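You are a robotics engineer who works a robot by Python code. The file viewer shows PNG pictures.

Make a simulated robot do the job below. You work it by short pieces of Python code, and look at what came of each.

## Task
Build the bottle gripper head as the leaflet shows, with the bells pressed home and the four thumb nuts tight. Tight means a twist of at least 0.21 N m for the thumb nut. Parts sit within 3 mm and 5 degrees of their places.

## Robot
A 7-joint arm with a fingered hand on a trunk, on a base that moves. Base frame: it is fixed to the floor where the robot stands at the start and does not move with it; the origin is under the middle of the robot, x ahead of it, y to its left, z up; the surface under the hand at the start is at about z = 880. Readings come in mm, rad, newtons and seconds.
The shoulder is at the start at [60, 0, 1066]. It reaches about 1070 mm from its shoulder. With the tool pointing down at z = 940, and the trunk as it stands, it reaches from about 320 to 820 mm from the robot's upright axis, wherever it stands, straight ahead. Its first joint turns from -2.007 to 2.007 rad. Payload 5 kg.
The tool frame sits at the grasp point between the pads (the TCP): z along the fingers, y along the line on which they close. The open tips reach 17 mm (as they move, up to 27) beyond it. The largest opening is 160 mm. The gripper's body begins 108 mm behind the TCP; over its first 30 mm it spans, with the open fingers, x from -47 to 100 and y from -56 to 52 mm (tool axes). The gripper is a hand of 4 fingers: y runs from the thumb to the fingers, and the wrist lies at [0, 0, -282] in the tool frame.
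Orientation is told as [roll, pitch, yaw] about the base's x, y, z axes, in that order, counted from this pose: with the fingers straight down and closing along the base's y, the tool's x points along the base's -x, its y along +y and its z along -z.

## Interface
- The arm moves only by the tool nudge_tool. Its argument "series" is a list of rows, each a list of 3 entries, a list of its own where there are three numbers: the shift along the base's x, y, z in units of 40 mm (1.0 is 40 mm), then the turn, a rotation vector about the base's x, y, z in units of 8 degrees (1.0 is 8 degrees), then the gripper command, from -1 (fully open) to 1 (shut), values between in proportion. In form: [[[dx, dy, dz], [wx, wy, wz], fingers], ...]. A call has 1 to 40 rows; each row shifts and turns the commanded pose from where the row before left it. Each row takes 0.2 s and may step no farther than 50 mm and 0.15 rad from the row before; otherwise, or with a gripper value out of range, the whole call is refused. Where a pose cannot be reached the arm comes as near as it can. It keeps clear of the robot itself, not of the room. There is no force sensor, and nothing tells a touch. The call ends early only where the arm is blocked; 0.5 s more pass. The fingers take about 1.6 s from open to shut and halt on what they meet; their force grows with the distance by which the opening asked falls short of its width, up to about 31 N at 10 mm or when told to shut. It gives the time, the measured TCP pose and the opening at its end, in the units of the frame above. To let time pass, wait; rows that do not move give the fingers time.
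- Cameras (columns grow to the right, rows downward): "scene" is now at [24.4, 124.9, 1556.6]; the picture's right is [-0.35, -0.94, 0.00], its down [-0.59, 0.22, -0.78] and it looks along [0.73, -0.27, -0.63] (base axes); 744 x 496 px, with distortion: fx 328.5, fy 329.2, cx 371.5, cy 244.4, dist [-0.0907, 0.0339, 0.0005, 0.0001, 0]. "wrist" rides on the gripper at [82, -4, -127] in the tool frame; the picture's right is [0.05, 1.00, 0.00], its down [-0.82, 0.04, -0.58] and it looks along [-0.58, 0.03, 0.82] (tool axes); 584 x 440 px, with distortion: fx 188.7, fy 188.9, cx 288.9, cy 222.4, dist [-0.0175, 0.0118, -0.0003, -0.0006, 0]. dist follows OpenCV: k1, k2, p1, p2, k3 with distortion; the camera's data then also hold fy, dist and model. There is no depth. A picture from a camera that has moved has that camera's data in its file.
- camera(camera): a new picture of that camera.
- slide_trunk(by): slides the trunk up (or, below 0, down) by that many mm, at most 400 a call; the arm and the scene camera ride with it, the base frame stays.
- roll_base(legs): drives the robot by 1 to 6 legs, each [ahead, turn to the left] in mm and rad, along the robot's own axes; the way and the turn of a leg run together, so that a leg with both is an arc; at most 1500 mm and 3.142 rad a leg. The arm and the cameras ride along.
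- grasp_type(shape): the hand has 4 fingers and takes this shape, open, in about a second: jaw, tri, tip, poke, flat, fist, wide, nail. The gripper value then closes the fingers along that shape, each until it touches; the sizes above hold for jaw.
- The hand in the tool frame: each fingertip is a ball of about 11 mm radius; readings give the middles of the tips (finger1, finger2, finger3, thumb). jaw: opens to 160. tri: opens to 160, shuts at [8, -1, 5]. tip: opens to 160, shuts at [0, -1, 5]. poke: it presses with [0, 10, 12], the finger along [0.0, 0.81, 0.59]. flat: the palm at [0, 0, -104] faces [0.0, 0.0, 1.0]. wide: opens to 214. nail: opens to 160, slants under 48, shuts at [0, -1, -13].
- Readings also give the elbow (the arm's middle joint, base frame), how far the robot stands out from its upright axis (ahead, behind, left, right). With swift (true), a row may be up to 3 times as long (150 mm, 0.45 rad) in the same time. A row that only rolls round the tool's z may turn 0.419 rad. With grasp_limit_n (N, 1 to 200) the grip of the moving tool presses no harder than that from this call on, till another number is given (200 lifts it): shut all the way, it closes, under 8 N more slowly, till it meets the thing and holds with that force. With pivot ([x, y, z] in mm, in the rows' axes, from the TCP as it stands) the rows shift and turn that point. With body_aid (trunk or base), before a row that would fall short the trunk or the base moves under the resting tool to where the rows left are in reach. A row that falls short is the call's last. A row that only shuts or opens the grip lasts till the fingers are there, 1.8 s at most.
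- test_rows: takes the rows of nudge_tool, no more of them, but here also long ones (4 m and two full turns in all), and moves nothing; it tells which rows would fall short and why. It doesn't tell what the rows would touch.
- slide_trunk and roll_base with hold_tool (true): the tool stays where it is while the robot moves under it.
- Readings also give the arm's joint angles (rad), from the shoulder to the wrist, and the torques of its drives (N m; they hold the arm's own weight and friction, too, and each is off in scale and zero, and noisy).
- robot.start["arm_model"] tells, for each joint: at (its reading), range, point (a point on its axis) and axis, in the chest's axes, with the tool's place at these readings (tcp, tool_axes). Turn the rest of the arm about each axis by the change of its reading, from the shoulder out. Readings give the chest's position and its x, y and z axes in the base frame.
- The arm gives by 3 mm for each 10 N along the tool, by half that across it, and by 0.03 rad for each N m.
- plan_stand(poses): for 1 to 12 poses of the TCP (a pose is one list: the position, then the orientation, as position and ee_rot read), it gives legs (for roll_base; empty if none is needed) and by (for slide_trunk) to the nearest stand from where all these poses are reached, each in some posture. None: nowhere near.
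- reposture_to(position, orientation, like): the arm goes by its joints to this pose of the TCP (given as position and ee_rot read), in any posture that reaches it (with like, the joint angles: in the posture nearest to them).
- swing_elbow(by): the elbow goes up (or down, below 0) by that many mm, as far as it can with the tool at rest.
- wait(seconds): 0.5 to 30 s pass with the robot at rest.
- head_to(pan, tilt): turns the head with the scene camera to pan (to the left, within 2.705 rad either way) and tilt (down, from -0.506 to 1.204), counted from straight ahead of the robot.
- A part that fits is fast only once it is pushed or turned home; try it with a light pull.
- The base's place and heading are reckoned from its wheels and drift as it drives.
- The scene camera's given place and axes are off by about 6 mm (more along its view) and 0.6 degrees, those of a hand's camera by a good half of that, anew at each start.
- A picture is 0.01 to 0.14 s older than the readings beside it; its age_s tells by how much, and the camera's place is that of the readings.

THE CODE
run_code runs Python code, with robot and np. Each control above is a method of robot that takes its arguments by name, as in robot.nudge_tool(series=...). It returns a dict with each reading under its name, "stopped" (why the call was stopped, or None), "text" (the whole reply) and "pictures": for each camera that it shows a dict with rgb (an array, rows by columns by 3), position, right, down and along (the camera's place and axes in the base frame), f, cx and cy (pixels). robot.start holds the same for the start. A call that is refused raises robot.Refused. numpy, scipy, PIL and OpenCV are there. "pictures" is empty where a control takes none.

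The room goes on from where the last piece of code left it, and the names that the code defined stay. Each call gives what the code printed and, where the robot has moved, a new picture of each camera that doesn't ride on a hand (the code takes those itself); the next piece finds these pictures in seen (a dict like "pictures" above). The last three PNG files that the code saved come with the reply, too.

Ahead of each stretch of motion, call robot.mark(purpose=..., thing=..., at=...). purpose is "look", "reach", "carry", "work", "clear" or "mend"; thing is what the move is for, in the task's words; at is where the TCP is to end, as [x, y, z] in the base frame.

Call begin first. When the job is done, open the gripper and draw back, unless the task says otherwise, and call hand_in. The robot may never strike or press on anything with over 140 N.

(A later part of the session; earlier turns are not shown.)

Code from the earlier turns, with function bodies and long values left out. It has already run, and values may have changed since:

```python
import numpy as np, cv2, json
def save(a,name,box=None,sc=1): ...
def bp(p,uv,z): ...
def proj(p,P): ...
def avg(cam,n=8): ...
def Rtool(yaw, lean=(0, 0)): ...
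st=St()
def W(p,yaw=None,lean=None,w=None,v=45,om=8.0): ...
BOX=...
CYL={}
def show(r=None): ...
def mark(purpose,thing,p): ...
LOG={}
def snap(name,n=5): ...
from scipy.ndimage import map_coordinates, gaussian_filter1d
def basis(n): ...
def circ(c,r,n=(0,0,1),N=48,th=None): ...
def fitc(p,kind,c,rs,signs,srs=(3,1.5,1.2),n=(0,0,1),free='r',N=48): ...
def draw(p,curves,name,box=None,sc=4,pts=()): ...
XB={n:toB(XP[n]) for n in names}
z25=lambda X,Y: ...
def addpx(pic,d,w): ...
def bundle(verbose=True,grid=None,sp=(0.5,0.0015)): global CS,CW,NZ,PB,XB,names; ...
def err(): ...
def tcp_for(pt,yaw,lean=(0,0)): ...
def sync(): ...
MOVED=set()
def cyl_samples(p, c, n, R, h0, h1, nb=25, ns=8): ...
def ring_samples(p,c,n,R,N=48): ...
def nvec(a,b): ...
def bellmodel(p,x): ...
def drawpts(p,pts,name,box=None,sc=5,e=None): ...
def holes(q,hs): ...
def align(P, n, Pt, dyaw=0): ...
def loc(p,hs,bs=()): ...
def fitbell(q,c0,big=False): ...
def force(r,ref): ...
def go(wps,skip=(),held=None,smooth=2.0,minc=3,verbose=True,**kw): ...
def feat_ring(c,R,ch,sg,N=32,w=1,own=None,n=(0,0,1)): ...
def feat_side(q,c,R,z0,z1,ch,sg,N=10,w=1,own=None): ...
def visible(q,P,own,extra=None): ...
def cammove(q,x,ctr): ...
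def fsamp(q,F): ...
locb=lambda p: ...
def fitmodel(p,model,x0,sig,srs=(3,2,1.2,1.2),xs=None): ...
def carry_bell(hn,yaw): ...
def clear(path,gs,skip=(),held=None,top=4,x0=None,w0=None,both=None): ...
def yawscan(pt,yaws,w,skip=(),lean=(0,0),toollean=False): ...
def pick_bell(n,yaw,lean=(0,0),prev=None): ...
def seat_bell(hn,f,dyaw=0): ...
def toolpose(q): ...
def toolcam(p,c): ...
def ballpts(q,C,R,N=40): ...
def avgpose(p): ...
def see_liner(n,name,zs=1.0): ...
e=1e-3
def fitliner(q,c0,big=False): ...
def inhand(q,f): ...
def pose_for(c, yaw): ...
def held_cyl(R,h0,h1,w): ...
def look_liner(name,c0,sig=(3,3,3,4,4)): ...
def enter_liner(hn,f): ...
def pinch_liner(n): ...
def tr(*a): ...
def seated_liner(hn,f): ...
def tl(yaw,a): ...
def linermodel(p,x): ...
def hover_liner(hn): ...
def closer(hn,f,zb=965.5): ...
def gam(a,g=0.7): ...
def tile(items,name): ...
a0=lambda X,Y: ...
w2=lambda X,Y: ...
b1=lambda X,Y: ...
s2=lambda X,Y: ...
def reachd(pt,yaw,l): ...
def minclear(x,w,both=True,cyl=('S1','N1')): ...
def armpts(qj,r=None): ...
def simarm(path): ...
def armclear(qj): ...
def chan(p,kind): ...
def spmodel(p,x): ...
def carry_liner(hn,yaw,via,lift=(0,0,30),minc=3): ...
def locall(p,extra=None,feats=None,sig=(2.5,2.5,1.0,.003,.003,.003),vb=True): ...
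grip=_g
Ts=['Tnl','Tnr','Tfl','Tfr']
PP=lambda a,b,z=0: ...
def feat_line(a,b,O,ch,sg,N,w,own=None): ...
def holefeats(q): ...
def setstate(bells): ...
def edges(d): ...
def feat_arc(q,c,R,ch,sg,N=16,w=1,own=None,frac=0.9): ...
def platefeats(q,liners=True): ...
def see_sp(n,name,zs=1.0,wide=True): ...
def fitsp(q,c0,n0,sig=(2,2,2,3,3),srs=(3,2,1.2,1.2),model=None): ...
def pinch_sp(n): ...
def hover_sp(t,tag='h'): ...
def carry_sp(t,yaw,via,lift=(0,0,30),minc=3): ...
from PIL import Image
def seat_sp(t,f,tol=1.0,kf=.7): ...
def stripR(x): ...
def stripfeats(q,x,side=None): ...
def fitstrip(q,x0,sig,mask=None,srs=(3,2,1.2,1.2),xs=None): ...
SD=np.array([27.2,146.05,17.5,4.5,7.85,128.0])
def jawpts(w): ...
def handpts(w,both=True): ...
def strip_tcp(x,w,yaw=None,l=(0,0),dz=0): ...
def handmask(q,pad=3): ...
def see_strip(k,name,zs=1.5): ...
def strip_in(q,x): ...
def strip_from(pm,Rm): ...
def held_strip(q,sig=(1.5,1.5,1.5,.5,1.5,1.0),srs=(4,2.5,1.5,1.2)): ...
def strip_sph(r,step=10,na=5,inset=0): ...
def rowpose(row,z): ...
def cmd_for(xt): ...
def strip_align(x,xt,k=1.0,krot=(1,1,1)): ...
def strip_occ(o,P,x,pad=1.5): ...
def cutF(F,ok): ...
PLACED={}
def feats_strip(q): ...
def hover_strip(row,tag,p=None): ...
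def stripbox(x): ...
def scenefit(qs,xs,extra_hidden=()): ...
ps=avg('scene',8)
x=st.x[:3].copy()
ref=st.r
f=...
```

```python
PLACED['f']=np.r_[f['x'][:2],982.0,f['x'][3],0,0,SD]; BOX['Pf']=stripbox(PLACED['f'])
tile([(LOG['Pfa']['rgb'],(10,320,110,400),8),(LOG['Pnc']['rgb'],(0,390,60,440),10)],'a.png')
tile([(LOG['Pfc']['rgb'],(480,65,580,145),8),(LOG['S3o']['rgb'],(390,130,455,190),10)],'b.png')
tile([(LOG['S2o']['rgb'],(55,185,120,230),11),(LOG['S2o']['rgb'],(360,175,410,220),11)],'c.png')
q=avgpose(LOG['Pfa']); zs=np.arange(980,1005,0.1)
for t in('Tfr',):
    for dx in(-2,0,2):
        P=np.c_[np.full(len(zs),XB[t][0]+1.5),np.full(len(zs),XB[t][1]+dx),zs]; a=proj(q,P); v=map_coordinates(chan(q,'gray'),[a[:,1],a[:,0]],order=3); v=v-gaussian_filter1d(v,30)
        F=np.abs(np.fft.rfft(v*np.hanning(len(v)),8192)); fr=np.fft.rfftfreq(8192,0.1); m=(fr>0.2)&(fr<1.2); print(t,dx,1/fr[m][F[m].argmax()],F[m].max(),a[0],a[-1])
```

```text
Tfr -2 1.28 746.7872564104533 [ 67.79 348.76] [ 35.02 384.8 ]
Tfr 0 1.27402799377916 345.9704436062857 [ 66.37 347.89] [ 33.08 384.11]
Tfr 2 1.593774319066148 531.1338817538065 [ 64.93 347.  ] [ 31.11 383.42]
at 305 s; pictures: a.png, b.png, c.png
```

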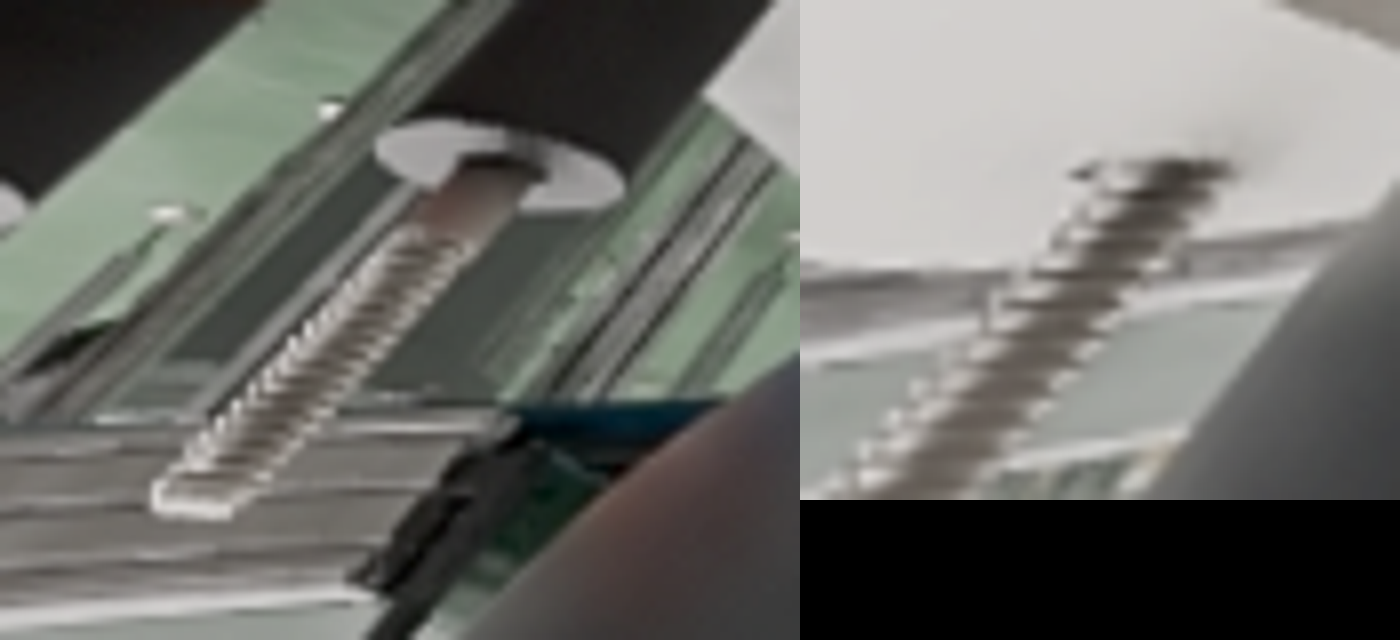

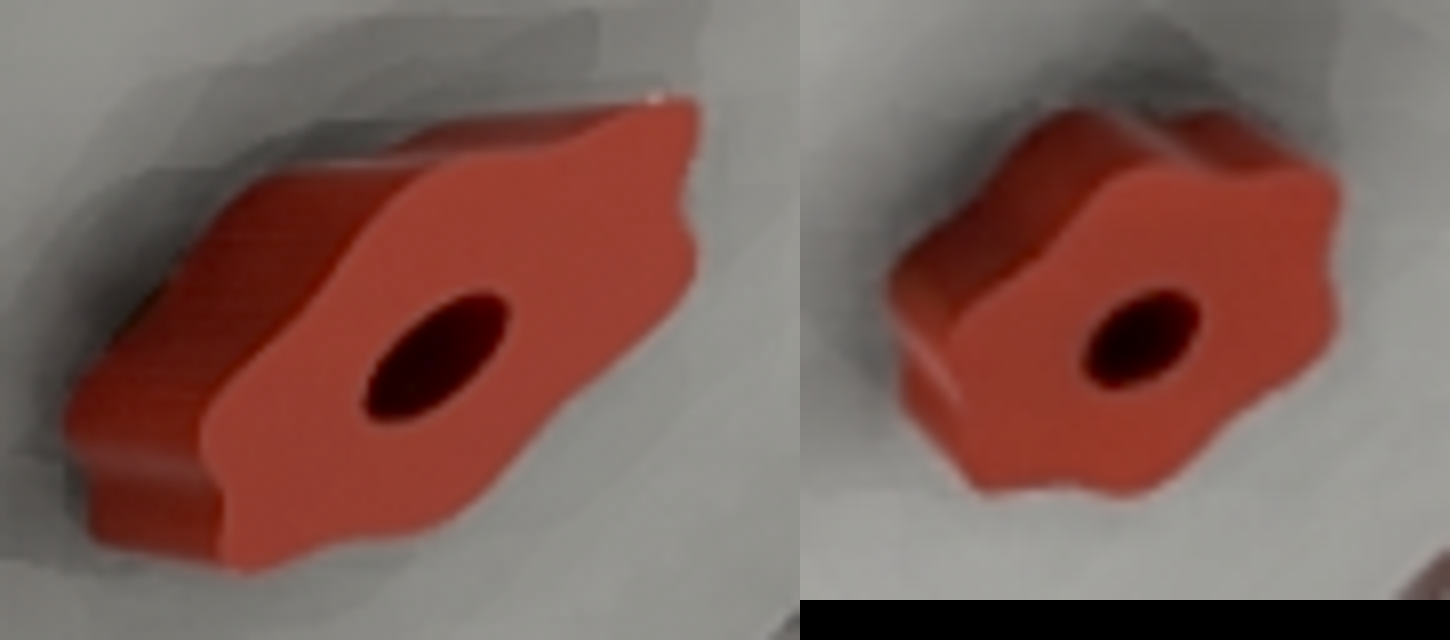

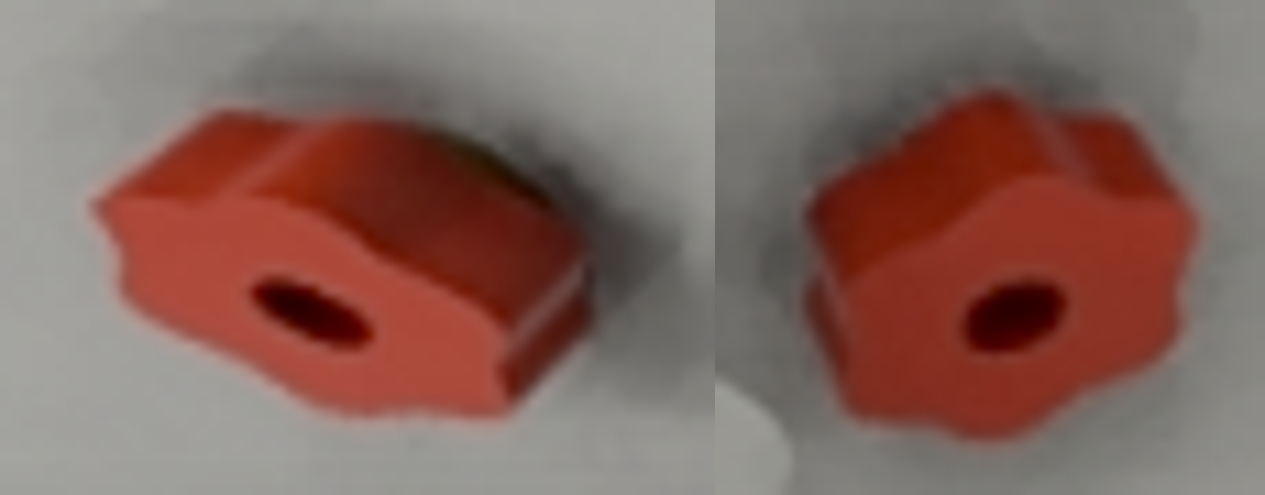

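```python
ND=np.array([14.5,1.2,4.2,11.0])  # mean radius, lobe amplitude, hole radius, star height
def nutframe(x):
    n=nvec(x[3],x[4]); e1=np.array([1.,0,0])-n*n[0]; e1/=np.linalg.norm(e1); return e1,np.cross(n,e1),n
def nutfeats(o,x,N=72):
    # x: c(3), tilt(2), phi(deg of a lobe), R0,A,Rh,Hs
    c=np.array(x[:3]); e1,e2,n=nutframe(x); R0_,A,Rh,Hs_=x[6:10]; th=np.linspace(0,2*np.pi,N,endpoint=False); ph=np.radians(x[5])
    r=R0_+A*np.cos(6*th); dr=-6*A*np.sin(6*th); rad=np.cos(th+ph)[:,None]*e1+np.sin(th+ph)[:,None]*e2; tan=np.cross(n,rad)
    P=c+r[:,None]*rad; T=dr[:,None]*rad+r[:,None]*tan; T/=np.linalg.norm(T,axis=1)[:,None]; O=np.cross(T,n)
    d=o-P; d-=np.outer(d@n,n); d/=np.linalg.norm(d,axis=1)[:,None]; face=(d*O).sum(1); fr=(d*rad).sum(1)
    Fs=[dict(P=P,T=T,O=O,ch='rg',sg=-1,w=1,m=(face<-0.15)&(fr<0.1)),dict(P=P,T=T,O=O,ch='gray',sg=0,w=.5,m=(face>0.35)&(fr>0.1)),dict(P=P-Hs_*n,T=T,O=O,ch='rg',sg=-1,w=.6,m=(face>0.3)&(fr>0.35))]
    F=feat_ring(c,Rh,'R',1,20,1.0,None,n); F['m']=np.ones(20,bool); return Fs+[F]
def fitnut(q,x0,sig,mask=None,srs=(3,2,1.2,1.2),xs=None,hole=True):
    o=q['position']; F0=nutfeats(o,x0 if xs is None else xs); oks=[]
    for i,F in enumerate(F0):
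        ok=F['m'].copy()
        if mask is not None: ok&=mask(F['P'],proj(q,F['P']))
        if i==3 and not hole: ok&=False
        oks.append(ok)
    def model(p,x): return [fsamp(p,{**F,'P':F['P'][ok],'T':F['T'][ok],'O':F['O'][ok]})+(F['ch'],F['sg'],F['w']) for F,ok in zip(nutfeats(o,x),oks) if ok.sum()>=3]
    return fitmodel(q,model,x0,sig,srs=srs,xs=xs)
def coarse_nut(q,x0,rng=5,phis=np.arange(0,60,6),mask=None,hole=True,dz=(0,)):
    G={}
    for ch in('rg','gray','R'): I=cv2.GaussianBlur(chan(q,ch),(0,0),0.9); G[ch]=(cv2.Sobel(I,-1,1,0)/8,cv2.Sobel(I,-1,0,1)/8)
    best=(-1,None); x0=np.array(x0,float); a0_=proj(q,x0[:3])
    sh=np.array([[dx,dy,z] for dx in np.arange(-rng,rng+.1,1.) for dy in np.arange(-rng,rng+.1,1.) for z in dz]); sp=proj(q,x0[:3]+sh)-a0_
    for ph in phis:
        x=x0.copy(); x[5]=ph; S=np.zeros(len(sh))
        for i,F in enumerate(nutfeats(q['position'],x)):
            ok=F['m']&(mask(F['P'],proj(q,F['P'])) if mask else True)
            if ok.sum()<3 or (i==3 and not hole): continue
            a,nr=fsamp(q,cutF(F,ok)); A=a[None]+sp[:,None]; g=sum(map_coordinates(G[F['ch']][k],[A[...,1],A[...,0]],order=1)*nr[None,:,k] for k in(0,1))
            S+=np.sqrt(np.clip(np.abs(g) if F['sg']==0 else g*F['sg'],0,None)).sum(1)*F['w']
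        j=S.argmax()
        if S[j]>best[0]: x[:3]+=sh[j]; best=(S[j],x)
    return best[1]
ims=[]
for nm,n in(('Pfa','N3'),('Pfb','N3'),('Pfc','N3'),('S2a','N3'),('S2o','N3'),('S3a','N4'),('S3o','N4'),('S2o','N4'),('sTflh','N2')):
    q=avgpose(LOG[nm]); x0=np.r_[XB[n],0,0,0,ND]; xs=coarse_nut(q,x0,7); x0[5]=xs[5]
    f=fitnut(q,x0,[4,4,.3,e,e,10,1,.5,.5,2],xs=xs); f=fitnut(q,x0,[4,4,.3,e,e,10,1,.5,.5,2],xs=f['x'],srs=(1.5,1.2)); print(nm,n,f['x'][[0,1,2,5,6,7,8,9]],round(f['rms'],2),f['n'])
    if nm in('Pfc','S3o'): a=proj(q,XB[n]); drawpts(q,f['pts'],'a.png' if nm=='Pfc' else 'b.png',(int(a[0])-50,int(a[1])-40,int(a[0])+50,int(a[1])+40),9)
print(XB['N1'],XB['N2'],XB['N3'],XB['N4'])
```

```text
Pfa N3 [822.34 441.08 893.69  14.8   14.7    1.19   4.26  11.91] 0.09 [35, 26, 23, 20]
Pfb N3 [824.16 440.86 893.71  15.12  14.81   1.2    4.32  12.07] 0.09 [36, 26, 23, 20]
Pfc N3 [822.82 440.81 893.7   14.78  14.8    1.19   4.29  12.08] 0.09 [35, 26, 23, 20]
S2a N3 [821.65 442.36 893.69  14.67  14.67   1.08   4.21  11.82] 0.02 [36, 26, 23, 20]
S2o N3 [823.24 442.35 893.71  15.07  14.8    1.07   4.17  12.  ] 0.09 [36, 25, 22, 20]
S3a N4 [830.09 134.67 893.96  26.18  14.76   1.16   4.23  11.74] 0.09 [35, 25, 18, 20]
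S3o N4 [829.58 134.99 893.96  26.07  14.79   1.14   4.25  11.79] 0.09 [35, 25, 20, 20]
S2o N4 [830.84 133.66 893.98  26.21  14.74   1.07   4.23  12.2 ] 0.09 [35, 29, 24, 20]
sTflh N2 [630.49 598.68 894.25  34.91  14.64   0.93   4.1   11.45] 0.08 [35, 31, 25, 20]
[789.48 749.1  893.72] [628.01 599.59 894.24] [820.57 439.44 893.68] [828.32 134.78 893.95]
at 305 s; pictures: a.png, b.png
```

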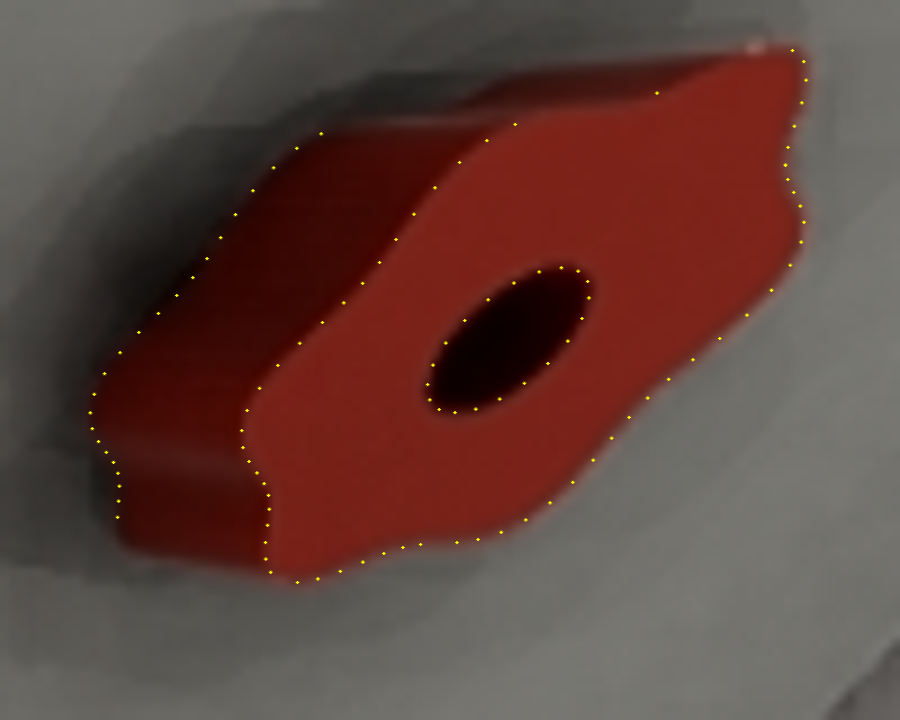

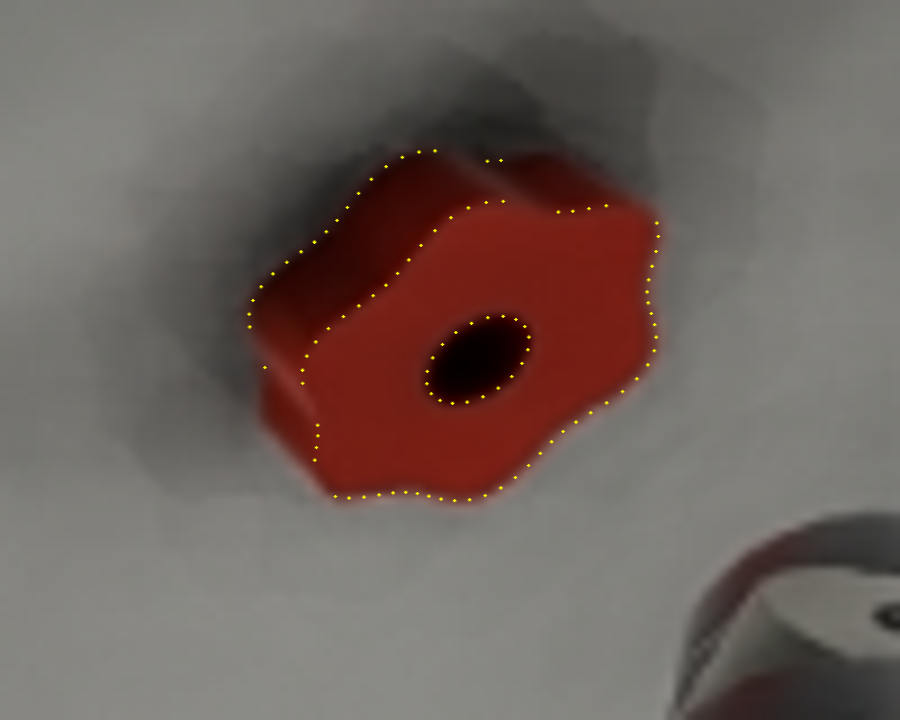

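```python
for k in ['B1o','B1c','B1h','B1r','L4o','L4c','lHnrh','lHnrk','S4o','S4c','sTnrh','sTnrh5','S3a','S3c','sTfrh','sTfrdn','S2a','S2c','S1a','S1c','sTnlh','Tnlm','Tnlr']:
    r=LOG[k]['r']; print(k,r['time_s'],r['grip_width'],r['fingertips'])
rs=[robot.camera(camera='wrist') for i in range(6)]; print([r.get('joint torques') for r in rs]); print(rs[0]['text'][:600])
print(robot.start['arm_model'])
```

```text
B1o 26.3 69.8 [[30.4, 124.3, -14.9], [-1.0, 45.2, 5.6], [-29.8, 124.7, -15.1], [0.2, -47.8, 4.4]]
B1c 28.4 39.6 [[30.0, 113.4, -5.6], [0.2, 28.1, 5.8], [-30.8, 113.4, -5.8], [0.2, -33.1, 4.7]]
B1h 32.9 39.5 [[29.7, 94.9, 5.1], [0.2, 28.1, 5.8], [-30.5, 96.1, 5.8], [0.5, -32.1, 4.6]]
B1r 37.5 40.9 [[29.7, 94.9, 5.1], [-1.1, 31.5, 5.3], [-30.0, 93.8, 4.4], [-0.3, -30.8, 3.5]]
L4o 112.7 63.0 [[30.0, 125.0, -15.4], [0.0, 41.7, 6.3], [-29.5, 122.8, -12.0], [0.2, -43.5, 4.5]]
L4c 114.4 39.4 [[30.0, 112.6, -5.3], [-0.3, 28.0, 4.8], [-29.7, 110.3, -4.7], [0.1, -30.9, 3.2]]
lHnrh 117.5 37.3 [[30.4, 94.9, 4.9], [0.6, 29.7, 5.7], [-29.9, 94.0, 4.3], [-0.7, -30.2, 3.9]]
lHnrk 122.7 58.5 [[30.1, 123.9, -14.9], [0.4, 38.4, 5.4], [-30.0, 119.0, -9.4], [0.5, -41.9, 3.7]]
S4o 212.1 41.3 [[30.1, 123.9, -14.8], [0.0, 30.9, 6.0], [-29.6, 123.7, -15.8], [0.3, -34.3, 4.1]]
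S4c 213.8 20.9 [[29.6, 113.3, -5.0], [-0.1, 21.0, 5.6], [-29.7, 111.8, -4.3], [0.0, -20.1, 3.3]]
sTnrh 217.3 20.9 [[30.4, 93.8, 4.1], [-0.1, 21.0, 5.6], [-30.0, 96.9, 4.1], [0.0, -20.1, 3.3]]
sTnrh5 221.5 20.6 [[30.4, 93.8, 4.1], [-0.1, 21.0, 5.6], [-30.0, 96.9, 4.1], [0.0, -20.1, 3.3]]
S3a 226.2 42.1 [[30.3, 124.0, -15.1], [0.4, 32.1, 6.1], [-29.7, 122.3, -11.8], [0.0, -33.6, 4.3]]
S3c 229.1 20.7 [[30.6, 110.3, -4.0], [-0.1, 18.9, 6.0], [-29.8, 112.4, -5.2], [0.0, -23.2, 3.5]]
sTfrh 232.5 20.4 [[29.6, 95.0, 3.6], [-0.1, 18.9, 6.0], [-29.5, 94.9, 5.3], [0.1, -22.4, 4.2]]
sTfrdn 237.3 20.2 [[29.6, 95.0, 3.6], [0.2, 20.4, 6.5], [-29.5, 94.9, 5.3], [0.1, -22.4, 4.2]]
S2a 243.6 41.1 [[30.4, 125.2, -15.5], [0.1, 31.0, 6.5], [-30.0, 125.2, -15.3], [0.4, -32.9, 4.4]]
S2c 246.3 20.4 [[30.0, 111.7, -4.7], [0.1, 19.0, 6.5], [-30.3, 112.8, -5.2], [-0.1, -22.1, 2.6]]
S1a 260.1 40.9 [[29.8, 122.5, -13.5], [-0.6, 31.0, 7.5], [-29.8, 123.7, -15.1], [-0.3, -34.1, 3.8]]
S1c 262.9 20.4 [[29.8, 107.3, -2.2], [-0.3, 19.1, 5.7], [-30.1, 111.6, -5.3], [1.1, -22.1, 4.2]]
sTnlh 267.2 20.4 [[30.0, 99.3, 2.6], [-0.3, 19.1, 5.7], [-30.5, 94.3, 4.2], [1.1, -22.1, 4.2]]
Tnlm 271.9 19.4 [[30.2, 96.6, 4.0], [-0.3, 19.1, 5.7], [-30.5, 94.3, 4.2], [1.1, -22.1, 4.2]]
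Tnlr 273.4 34.8 [[30.3, 123.7, -15.1], [0.3, 27.9, 7.3], [-30.8, 123.8, -13.8], [0.3, -30.8, 4.1]]
[None, None, None, None, None, None]
taken
{'at': [1.11387, -0.04573, 0.26843, 1.89159, -0.43947, 1.54025, -2.87176], 'range': [[-1.95477, 1.95477], [-0.31416, 2.70526], [-2.56563, 2.56563], [0.03491, 2.56563], [-2.86234, 2.86234], [-2.86234, 2.86234], [-3.00197, 3.00197]], 'point': [[60.0, 0.0, -99.9], [60.0, 0.0, 0.1], [57.6, 4.8, 116.0], [78.4, -13.6, 388.3], [165.8, -112.3, 392.0], [335.7, -305.4, 319.0], [335.7, -305.4, 249.0]], 'axis': [[0.0, 0.0, -1.0], [0.8974, 0.4411, 0.0], [-0.0202, 0.0411, 0.999], [0.7485, 0.6631, -0.0121], [0.6354, -0.7223, -0.2731], [0.8344, 0.2308, -0.5005], [-0.0003, -0.0002, -1.0]], 'slides': [False, False, False, False, False, False, False], 'tcp': [335.6, -305.4, 37.2], 'tool_axes': [[-1.0, -0.0001, 0.0003], [-0.0001, 1.0, -0.0002], [-0.0003, -0.0002, -1.0]]}
at 305 s; pictures: none, as the robot has not moved
```

```python
x=st.x[:3].copy()
go([W(x+[0,0,18],v=12),W(x+[8,15,45],v=25),W([510,440,1052],-62,(0,0),v=35)],skip=('Pf','lHfm'),smooth=1.5)
mark("reach","thumb nut",[630,599,896])
r=robot.grasp_type(shape='tip'); st.r=r; st.w=160; st.shape='tip'; show(); print(r['fingertips'])
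p=snap('top1',8); q=locall(p,None,feats_strip); q['r']=p['r']; drawpts(q,np.vstack([q['pts'],proj(q,np.array([XB[t] for t in Ts]))]),'a.png',(0,0,400,330),3.6)
```

```text
rows 8 [('iHfm', (9.1, 0, [0.0, -20.0, 4.0])), ('lHfl', (24.5, 0, [30.0, 18.0, 6.0])), ('Pn', (24.6, 0, [0.0, -38.0, -23.0]))]
t 308.0 meas [ 506.73  438.55 1051.5 ] -62.01 [0.07 0.1 ] err [-3.27 -1.45 -0.5 ] w 159.9 tips [-0.6, 88.8, 7.5] [0.7, -87.9, 6.6] 
   q [0.51, 0.056, 0.435, 2.112, -0.344, 1.15, -0.806] tq [-0.16, -12.82, -0.01, -7.97, -0.03, 0.06, -0.03] chest 1135.8
[[30.7, 114.2, -5.8], [-0.6, 88.8, 7.5], [-29.8, 114.2, -5.8], [0.7, -87.9, 6.6]]
  loc [-0.41 -1.45 -0.14] [0.89 1.94 0.49] sd [0.19 0.2  0.32] 0.11 [8, 50, 2, 29, 10, 14, 23, 36, 33, 60, 10, 15, 21, 36, 36]
at 308 s; pictures: scene, a.png
```

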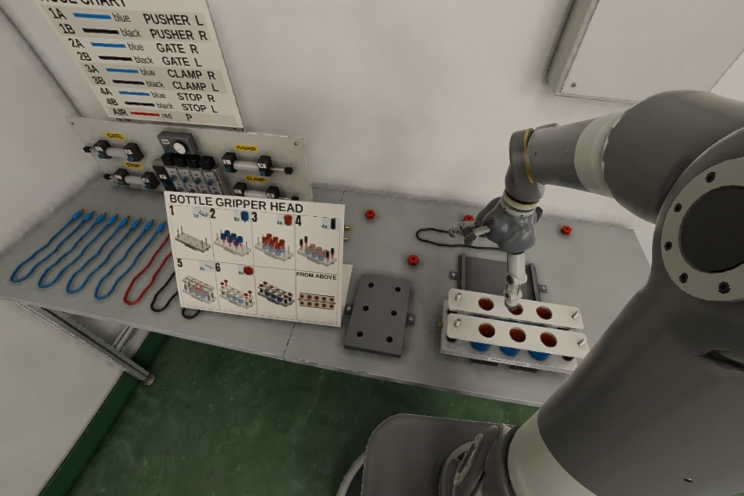

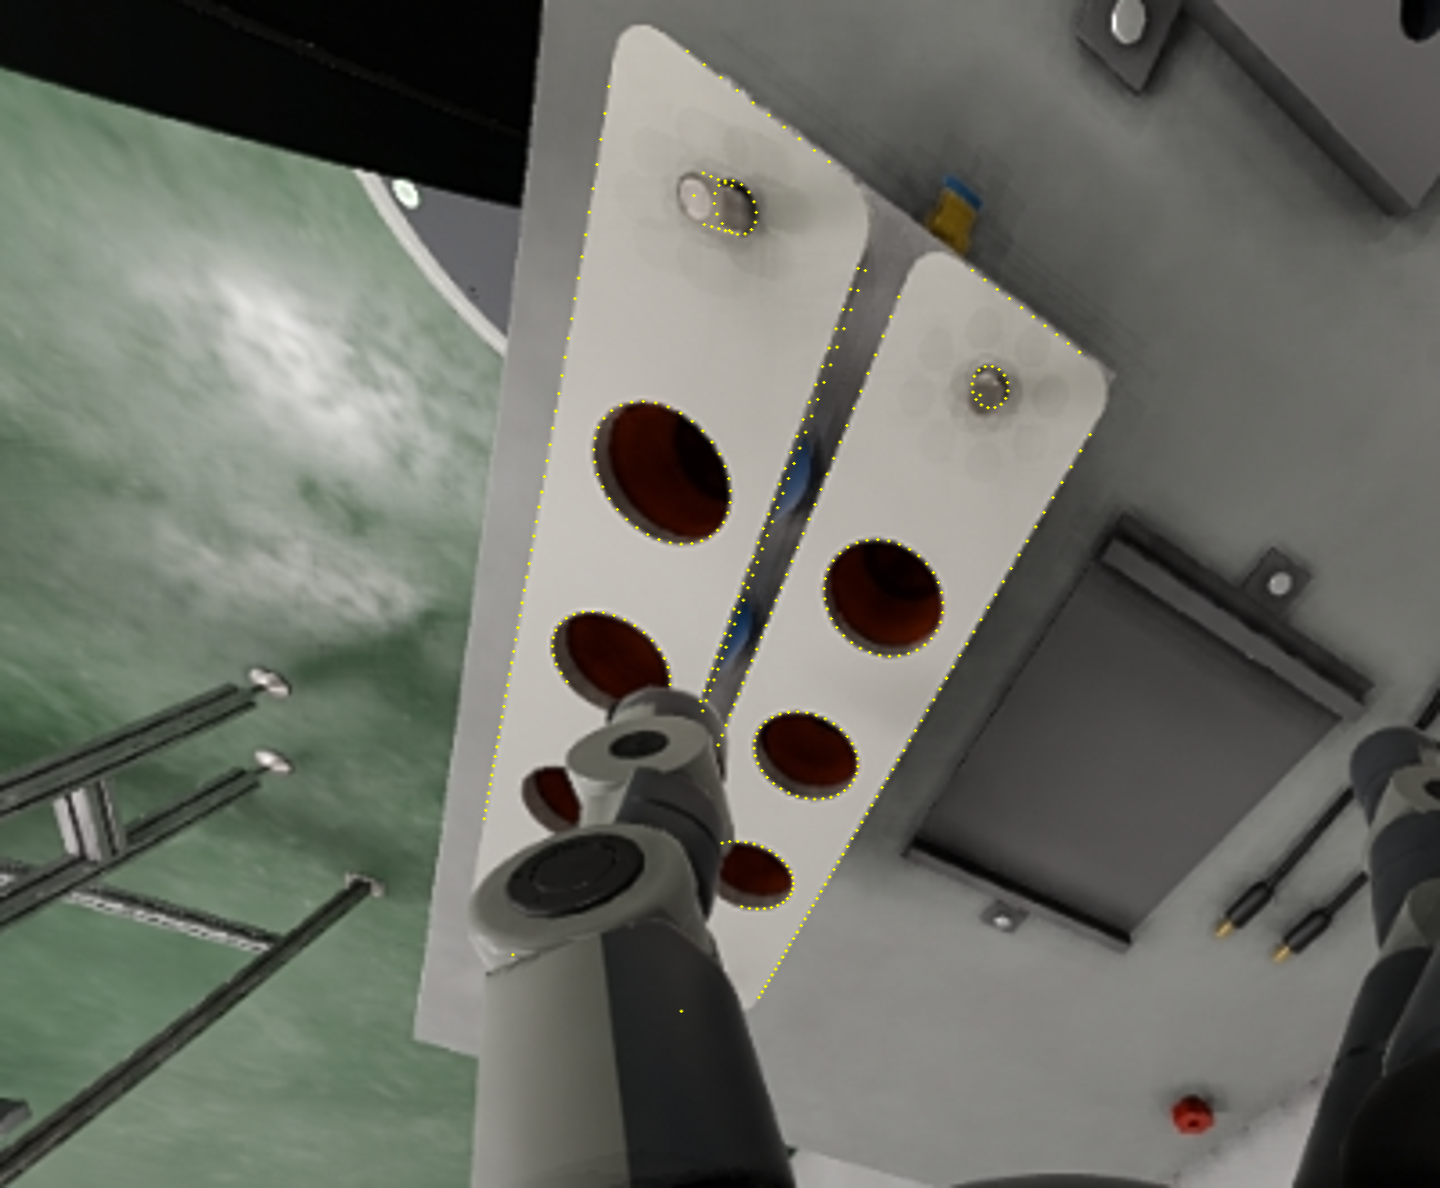

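```python
def studzoom(q,t,name,sc=22,hw=16):
    a=proj(q,XB[t]-[0,0,8]); pts=np.vstack([proj(q,circ(XB[t],3.3,(0,0,1),24)),proj(q,circ(XB[t]-[0,0,1],4,(0,0,1),24))])
    box=(int(a[0])-hw,int(a[1])-hw,int(a[0])+hw,int(a[1])+hw); drawpts(q,pts,name,box,sc); return np.array(Image.open(name))
save(np.hstack([studzoom(q,'Tnl','t1.png'),studzoom(q,'Tfl','t2.png')]),'a.png')
for k in 'nf':
    g=fitstrip(q,PLACED[k],[1,1,.3,.3,.1,.1,.05,.05,.05,.05,.05,e],mask=handmask(q),srs=(1.5,1.2)); print(k,g['x'][:4],PLACED[k][:4],rowpose(k,0)[:4])
```

```text
n [393.52 368.03 982.29  -1.12] [393.35 368.   982.    -1.15] [393.37 367.44   0.    -1.1 ]
f [457.46 366.86 982.36  -1.38] [457.52 366.75 982.    -1.35] [457.36 366.21   0.    -1.1 ]
at 308 s; pictures: t1.png, t2.png, a.png
```

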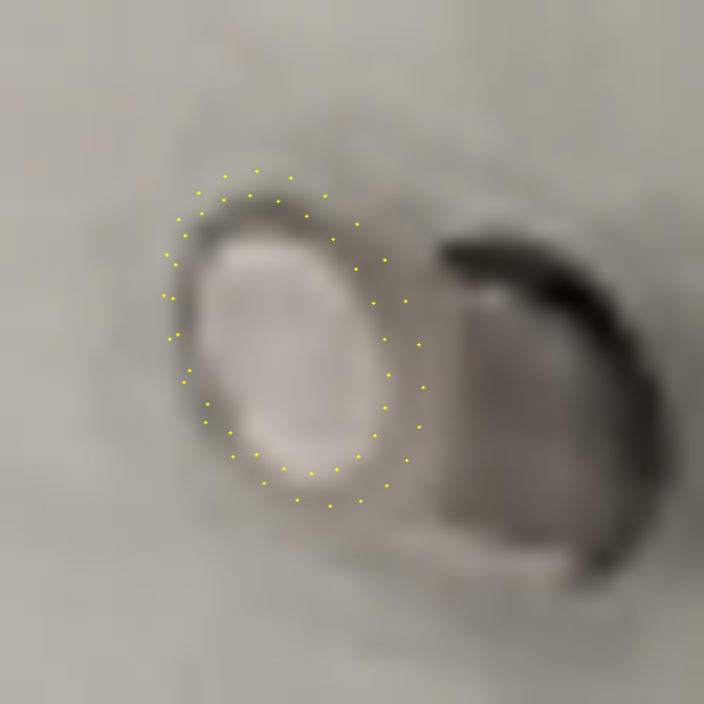

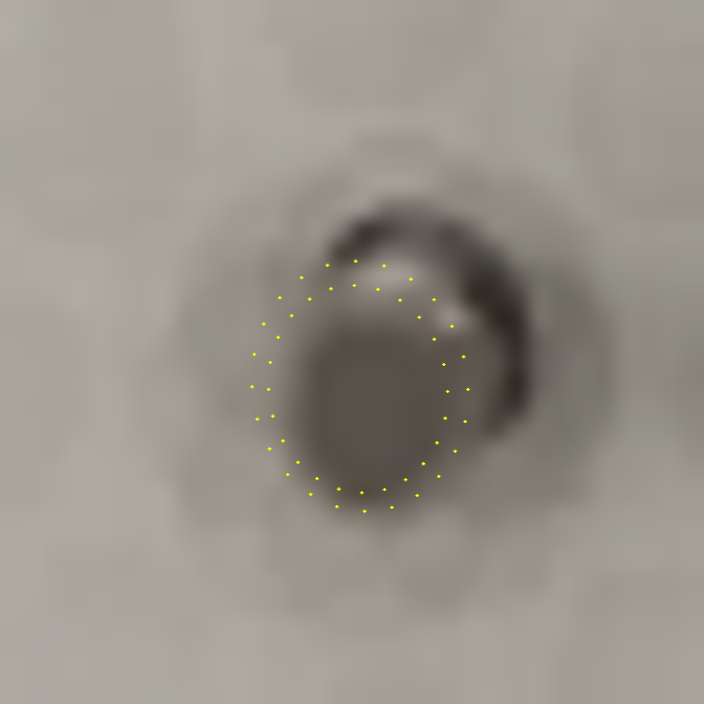

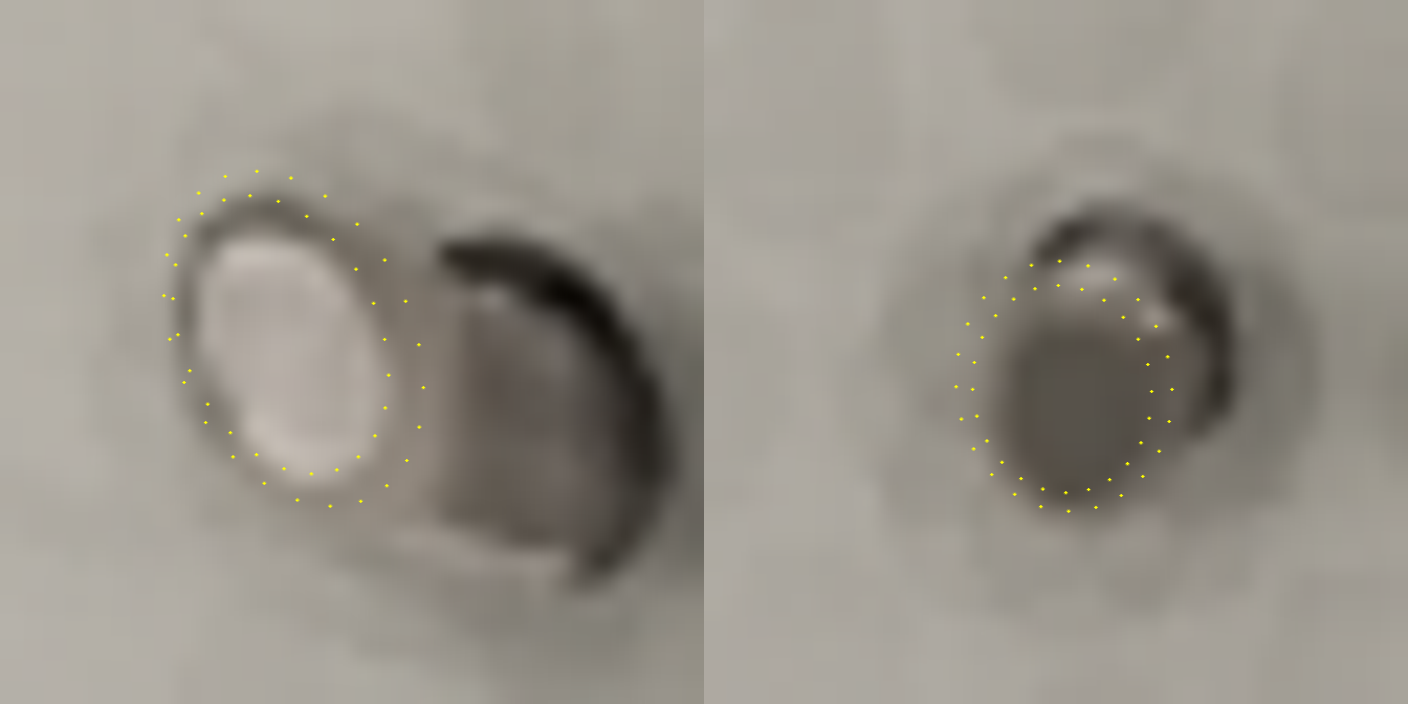

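```python
XS={}
for t,(cx,cy) in(('Tnl',(288,362)),('Tfl',(370,410))):
    a=proj(q,XB[t]-[0,0,8]); uv_=np.array([int(a[0])-16+cx/22-.5,int(a[1])-16+cy/22-.5]); XS[t]=bp(q,uv_,1003.2); print(t,XS[t],XS[t]-XB[t])
ND=np.array([14.78,1.17,4.23,12.0]); NH=17.5
NUT={'N2':np.r_[630.3,599,894.3,0,0,35,ND],'N3':np.r_[822.5,441.5,894,0,0,15,ND],'N4':np.r_[830,134.6,894,0,0,26,ND],'N1':np.r_[791,749.5,894,0,0,0,ND]}
def see_nut(n,name,zs=1.0,wide=True):
    p=snap(name,5); q=avgpose(p); x0=NUT[n].copy(); mk_=handmask(q,2); xs=coarse_nut(q,x0,6,mask=mk_) if wide else x0.copy(); x0[5]=xs[5]
    sig=[4,4,zs,e,e,10,.05,.05,.05,.05]; f=fitnut(q,x0,sig,mk_,xs=xs); f=fitnut(q,x0,sig,mk_,xs=f['x'],srs=(1.5,1.2))
    print('  nut',f['x'][[0,1,2,5]],'was',NUT[n][[0,1,2,5]],round(f['rms'],2),f['n'],'tool',toolpose(q)[0]); NUT[n][:6]=f['x'][:6]; CYL[n][0]=f['x'][:2].copy()
    a=proj(q,f['x'][:3]); drawpts(q,f['pts'],'a.png',(int(a[0])-110,int(a[1])-80,int(a[0])+110,int(a[1])+80),6); return f
g=NUT['N2'][:3]+[2,1,28]
go([W([600,560,990],-35,w=44),W(g+[-2,-3,12],-25,v=30),W(g,v=12)]); show(); print(st.r['fingertips']); f=see_nut('N2','N2a')
```

```text
Tnl [ 396.16  494.92 1003.2 ] [ 0.34 -0.49  0.04]
Tfl [ 460.48  493.86 1003.2 ] [ 0.67 -0.33  0.04]
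rows 10 [('N2', (15.9, 9, [0.0, -34.0, 4.0])), ('Pf', (27.5, 2, [0.0, -63.0, 4.0])), ('bench', (28.0, 9, [0.0, -34.0, 4.0]))]
t 310.5 meas [629.13 598.07 922.6 ] -25.0 [-0.29  0.2 ] err [-3.17 -1.93  0.3 ] w 43.1 tips [-0.2, 25.7, 4.4] [-0.4, -36.0, 3.9] 
   q [0.211, 0.614, 0.55, 1.78, -0.682, 1.005, -0.817] tq [0.42, -22.08, 5.91, -6.75, 0.09, 0.02, 0.02] chest 1135.3
[[30.3, 123.1, -13.1], [-0.2, 25.7, 4.4], [-29.8, 121.7, -13.5], [-0.4, -36.0, 3.9]]
  nut [630.09 600.16 894.08  35.37] was [630.3 599.  894.3  35. ] 0.1 [34, 23, 24, 20] tool [629.01 597.25 922.32]
at 311 s; pictures: scene, a.png
```

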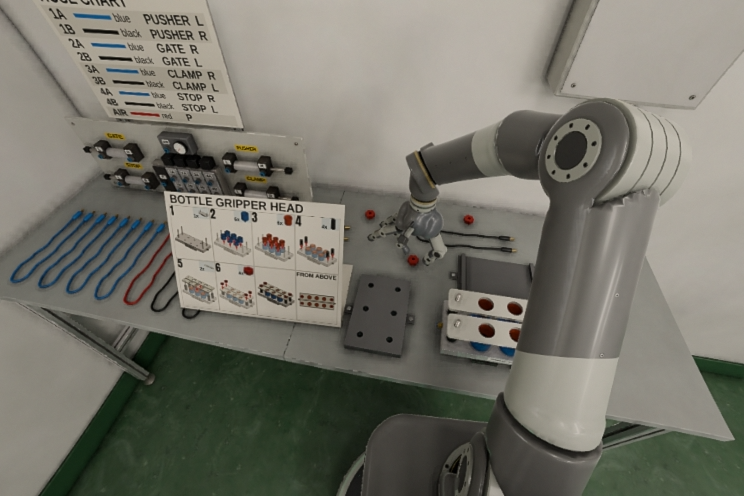

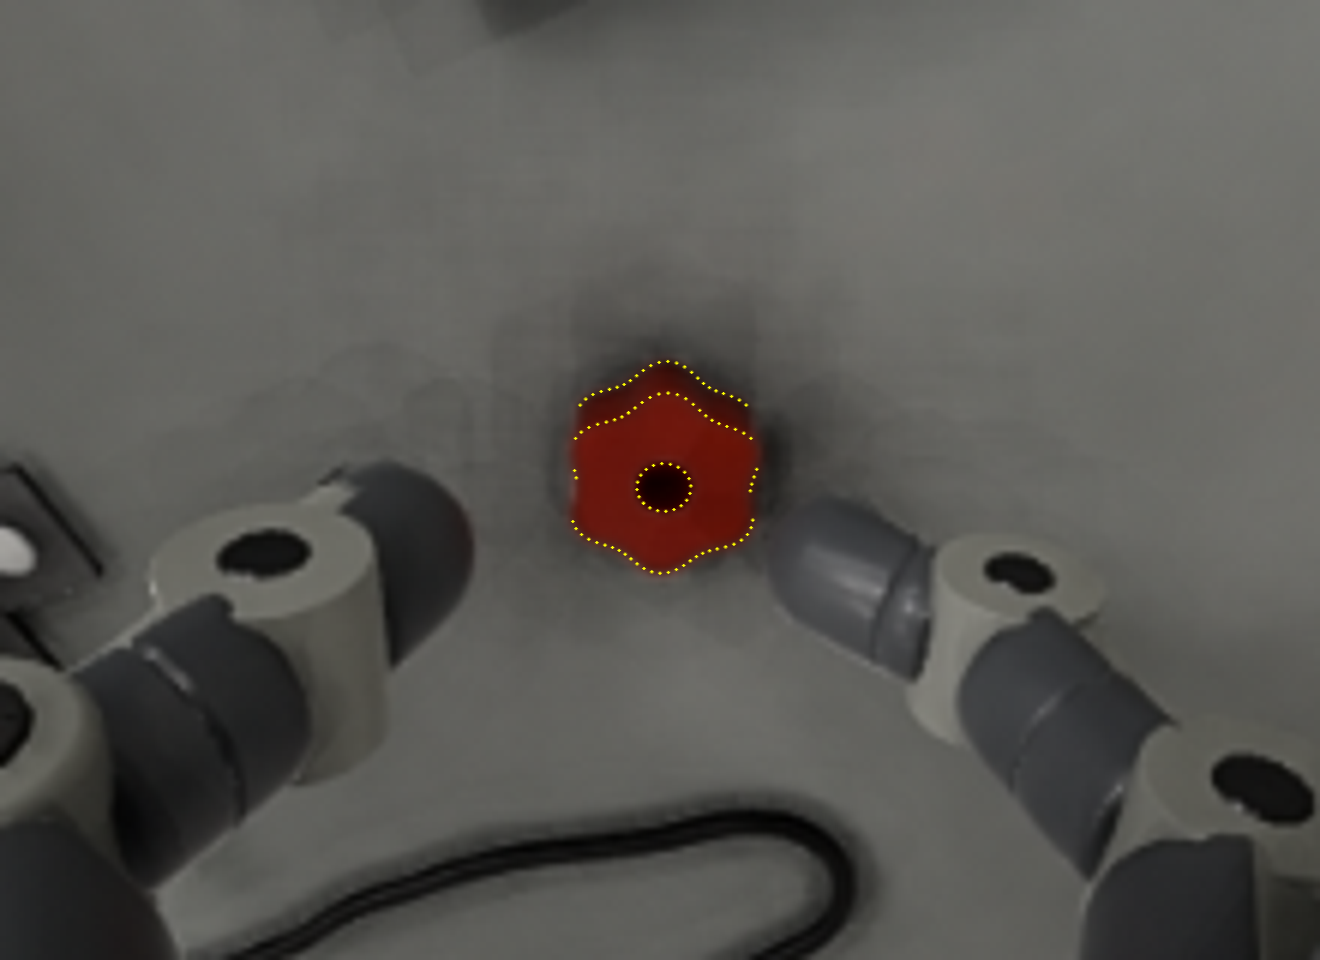

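```python
DN=1.2
def down_nut(n,name,lim=10):
    R=Rtool(st.x[3],st.x[4:]); tgt=NUT[n][:3]+[0,0,DN-5]-R@[0,0,5]; et=toolpose(avgpose(LOG[name]))[0]-st.x[:3]; g=tgt-et*[.8,.8,0]+[0,0,1.2]
    go([W(g+[0,0,9],v=12)],smooth=0.5,skip=(n,),verbose=False); show(); ft=st.r['fingertips']
    f=see_nut(n,n+'b',.7,False); tgt=NUT[n][:3]+[0,0,DN-5]-R@[0,0,5]; et=toolpose(avgpose(LOG[n+'b']))[0]-st.x[:3]
    if ft[1][1]<27.5 or ft[3][1]>-29: raise RuntimeError('gap')
    g=tgt-et; go([W(g,v=5)],smooth=0.5,skip=(n,'bench'),verbose=False); show()
    f=see_nut(n,n+'o',.7,False); pm,Rm=toolpose(avgpose(LOG[n+'o'])); d=Rm.T@(NUT[n][:3]-pm); print('  in tool',d)
    return d
def nut_in(q,x):
    pm,Rm=toolpose(q); e1,e2,n=nutframe(x); st.hc=Rm.T@(x[:3]-pm); st.hn=Rm.T@n; st.hl=Rm.T@(np.cos(np.radians(x[5]))*e1+np.sin(np.radians(x[5]))*e2)
    print('  in hand',st.hc,np.degrees(st.hn[:2]),'lobe',round((np.degrees(np.arctan2(st.hl[1],st.hl[0]))+30)%60-30,1))
def nut_from(pm,Rm):
    n=Rm@st.hn; x=np.r_[pm+Rm@st.hc,np.degrees(np.arctan2(n[:2],n[2])),0,ND]; e1,e2,_=nutframe(x); lb=Rm@st.hl; x[5]=np.degrees(np.arctan2(lb@e2,lb@e1))%60; return x
def held_nut(q,x0=None,sig=(1.5,1.5,1.5,3,3,8),hole=True):
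    x0=nut_from(*toolpose(q)) if x0 is None else x0; f=fitnut(q,x0,list(sig)+[.03]*4,handmask(q,0.5),hole=hole); f['c']=f['x'][:3]; f['ax']=nvec(*f['x'][3:5]); f['tip']=f['c']-NH*f['ax']
    print('  nut',f['x'][:6],'sd',f['sd'][:5],round(f['rms'],2),f['n']); nut_in(q,f['x']); return f
def close_nut(n,lim=10):
    grip(0,grasp_limit_n=lim); show(); MOVED.add(n); CYL.pop(n,None)
    p=snap(n+'c',5); q=avgpose(p); f=held_nut(q,NUT[n].copy()); drawpts(q,f['pts'],'b.png',(230,160,350,260),9); return f
d=down_nut('N2','N2a')
```

```text
t 311.4 meas [629.57 599.3  904.  ] -25.0 [-0.29  0.2 ] err [-3.15 -3.07 -1.48] w 42.6 tips [-0.1, 31.9, 7.1] [0.0, -35.8, 3.9] 
   q [0.195, 0.646, 0.534, 1.784, -0.691, 0.967, -0.787] tq [-0.22, -22.72, 5.86, -6.79, 0.0, -0.03, 0.0] chest 1135.3
  nut [630.1  600.22 894.45  34.91] was [630.09 600.16 894.08  35.37] 0.1 [34, 24, 24, 20] tool [629.35 599.48 904.56]
t 312.2 meas [631.35 602.42 898.8 ] -25.0 [-0.29  0.2 ] err [-2.13 -0.69  2.23] w 42.9 tips [-0.4, 32.4, 5.6] [0.0, -35.8, 3.9] 
   q [0.188, 0.656, 0.529, 1.782, -0.696, 0.958, -0.777] tq [-0.76, -19.38, 4.07, -5.19, -0.05, -0.02, 0.01] chest 1135.4
  nut [630.83 601.06 894.52  34.97] was [630.1  600.22 894.45  34.91] 0.1 [35, 23, 23, 20] tool [630.87 601.55 898.89]
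  in tool [-0.15 -0.46  4.37]
at 312 s; pictures: scene, a.png
```

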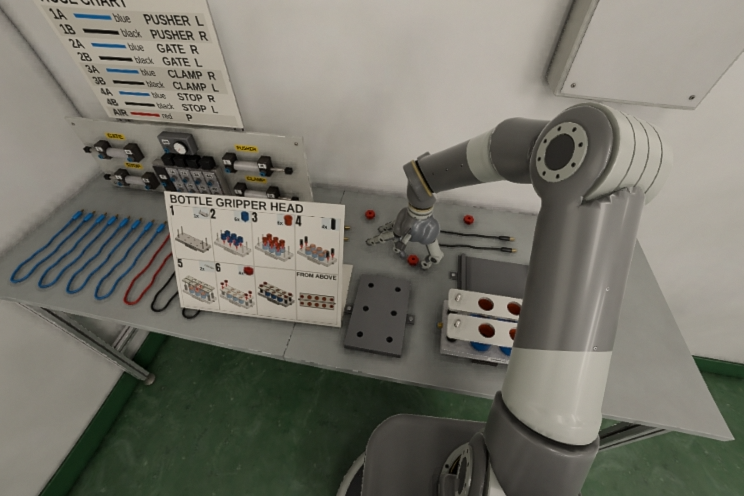

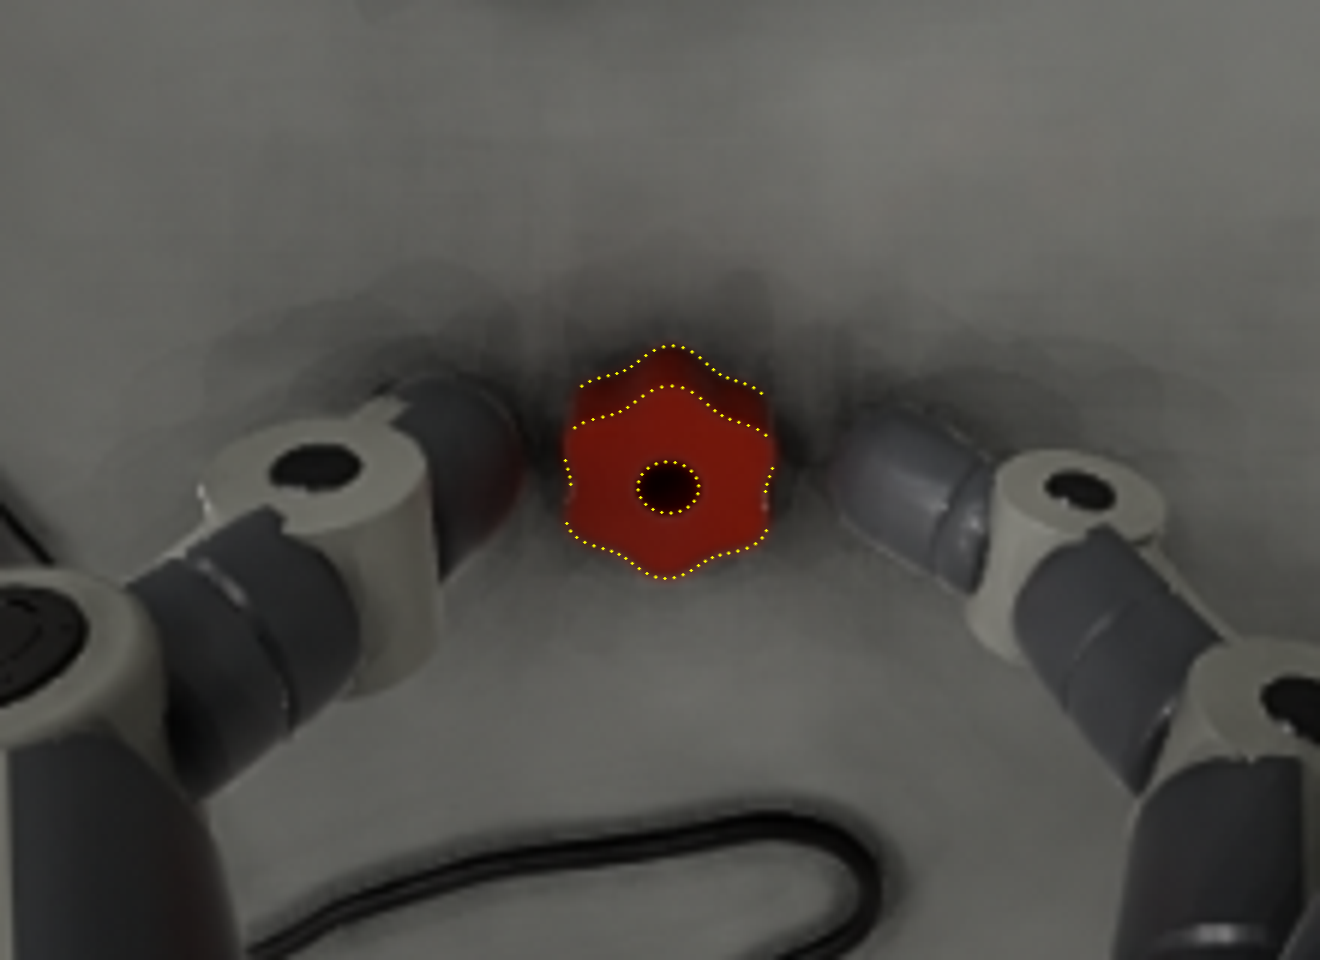

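```python
go([W(st.x[:3]+[0,0,2.6],v=5)],smooth=0,skip=('N2','bench'),verbose=False); f=close_nut('N2',12); print(st.r['fingertips'])
```

```text
t 313.8 meas [631.41 602.63 899.3 ] -25.0 [-0.31  0.15] err [-2.07 -0.48  0.13] w 26.2 tips [0.5, 24.6, 6.6] [-0.1, -27.0, 4.1] 
   q [0.188, 0.654, 0.531, 1.782, -0.693, 0.958, -0.778] tq [0.27, -22.08, 5.63, -6.78, 0.02, 0.03, -0.09] chest 1135.3
  nut [631.56 602.37 894.49   0.45   0.81  35.05] sd [0.32 0.15 0.55 0.68 0.83] 0.1 [31, 23, 23, 20]
  in hand [-0.32  0.84  4.87] [-0.3   0.96] lobe -0.1
[[29.7, 125.4, -15.5], [0.5, 24.6, 6.6], [-30.3, 124.3, -14.5], [-0.1, -27.0, 4.1]]
at 314 s; pictures: scene, b.png
```

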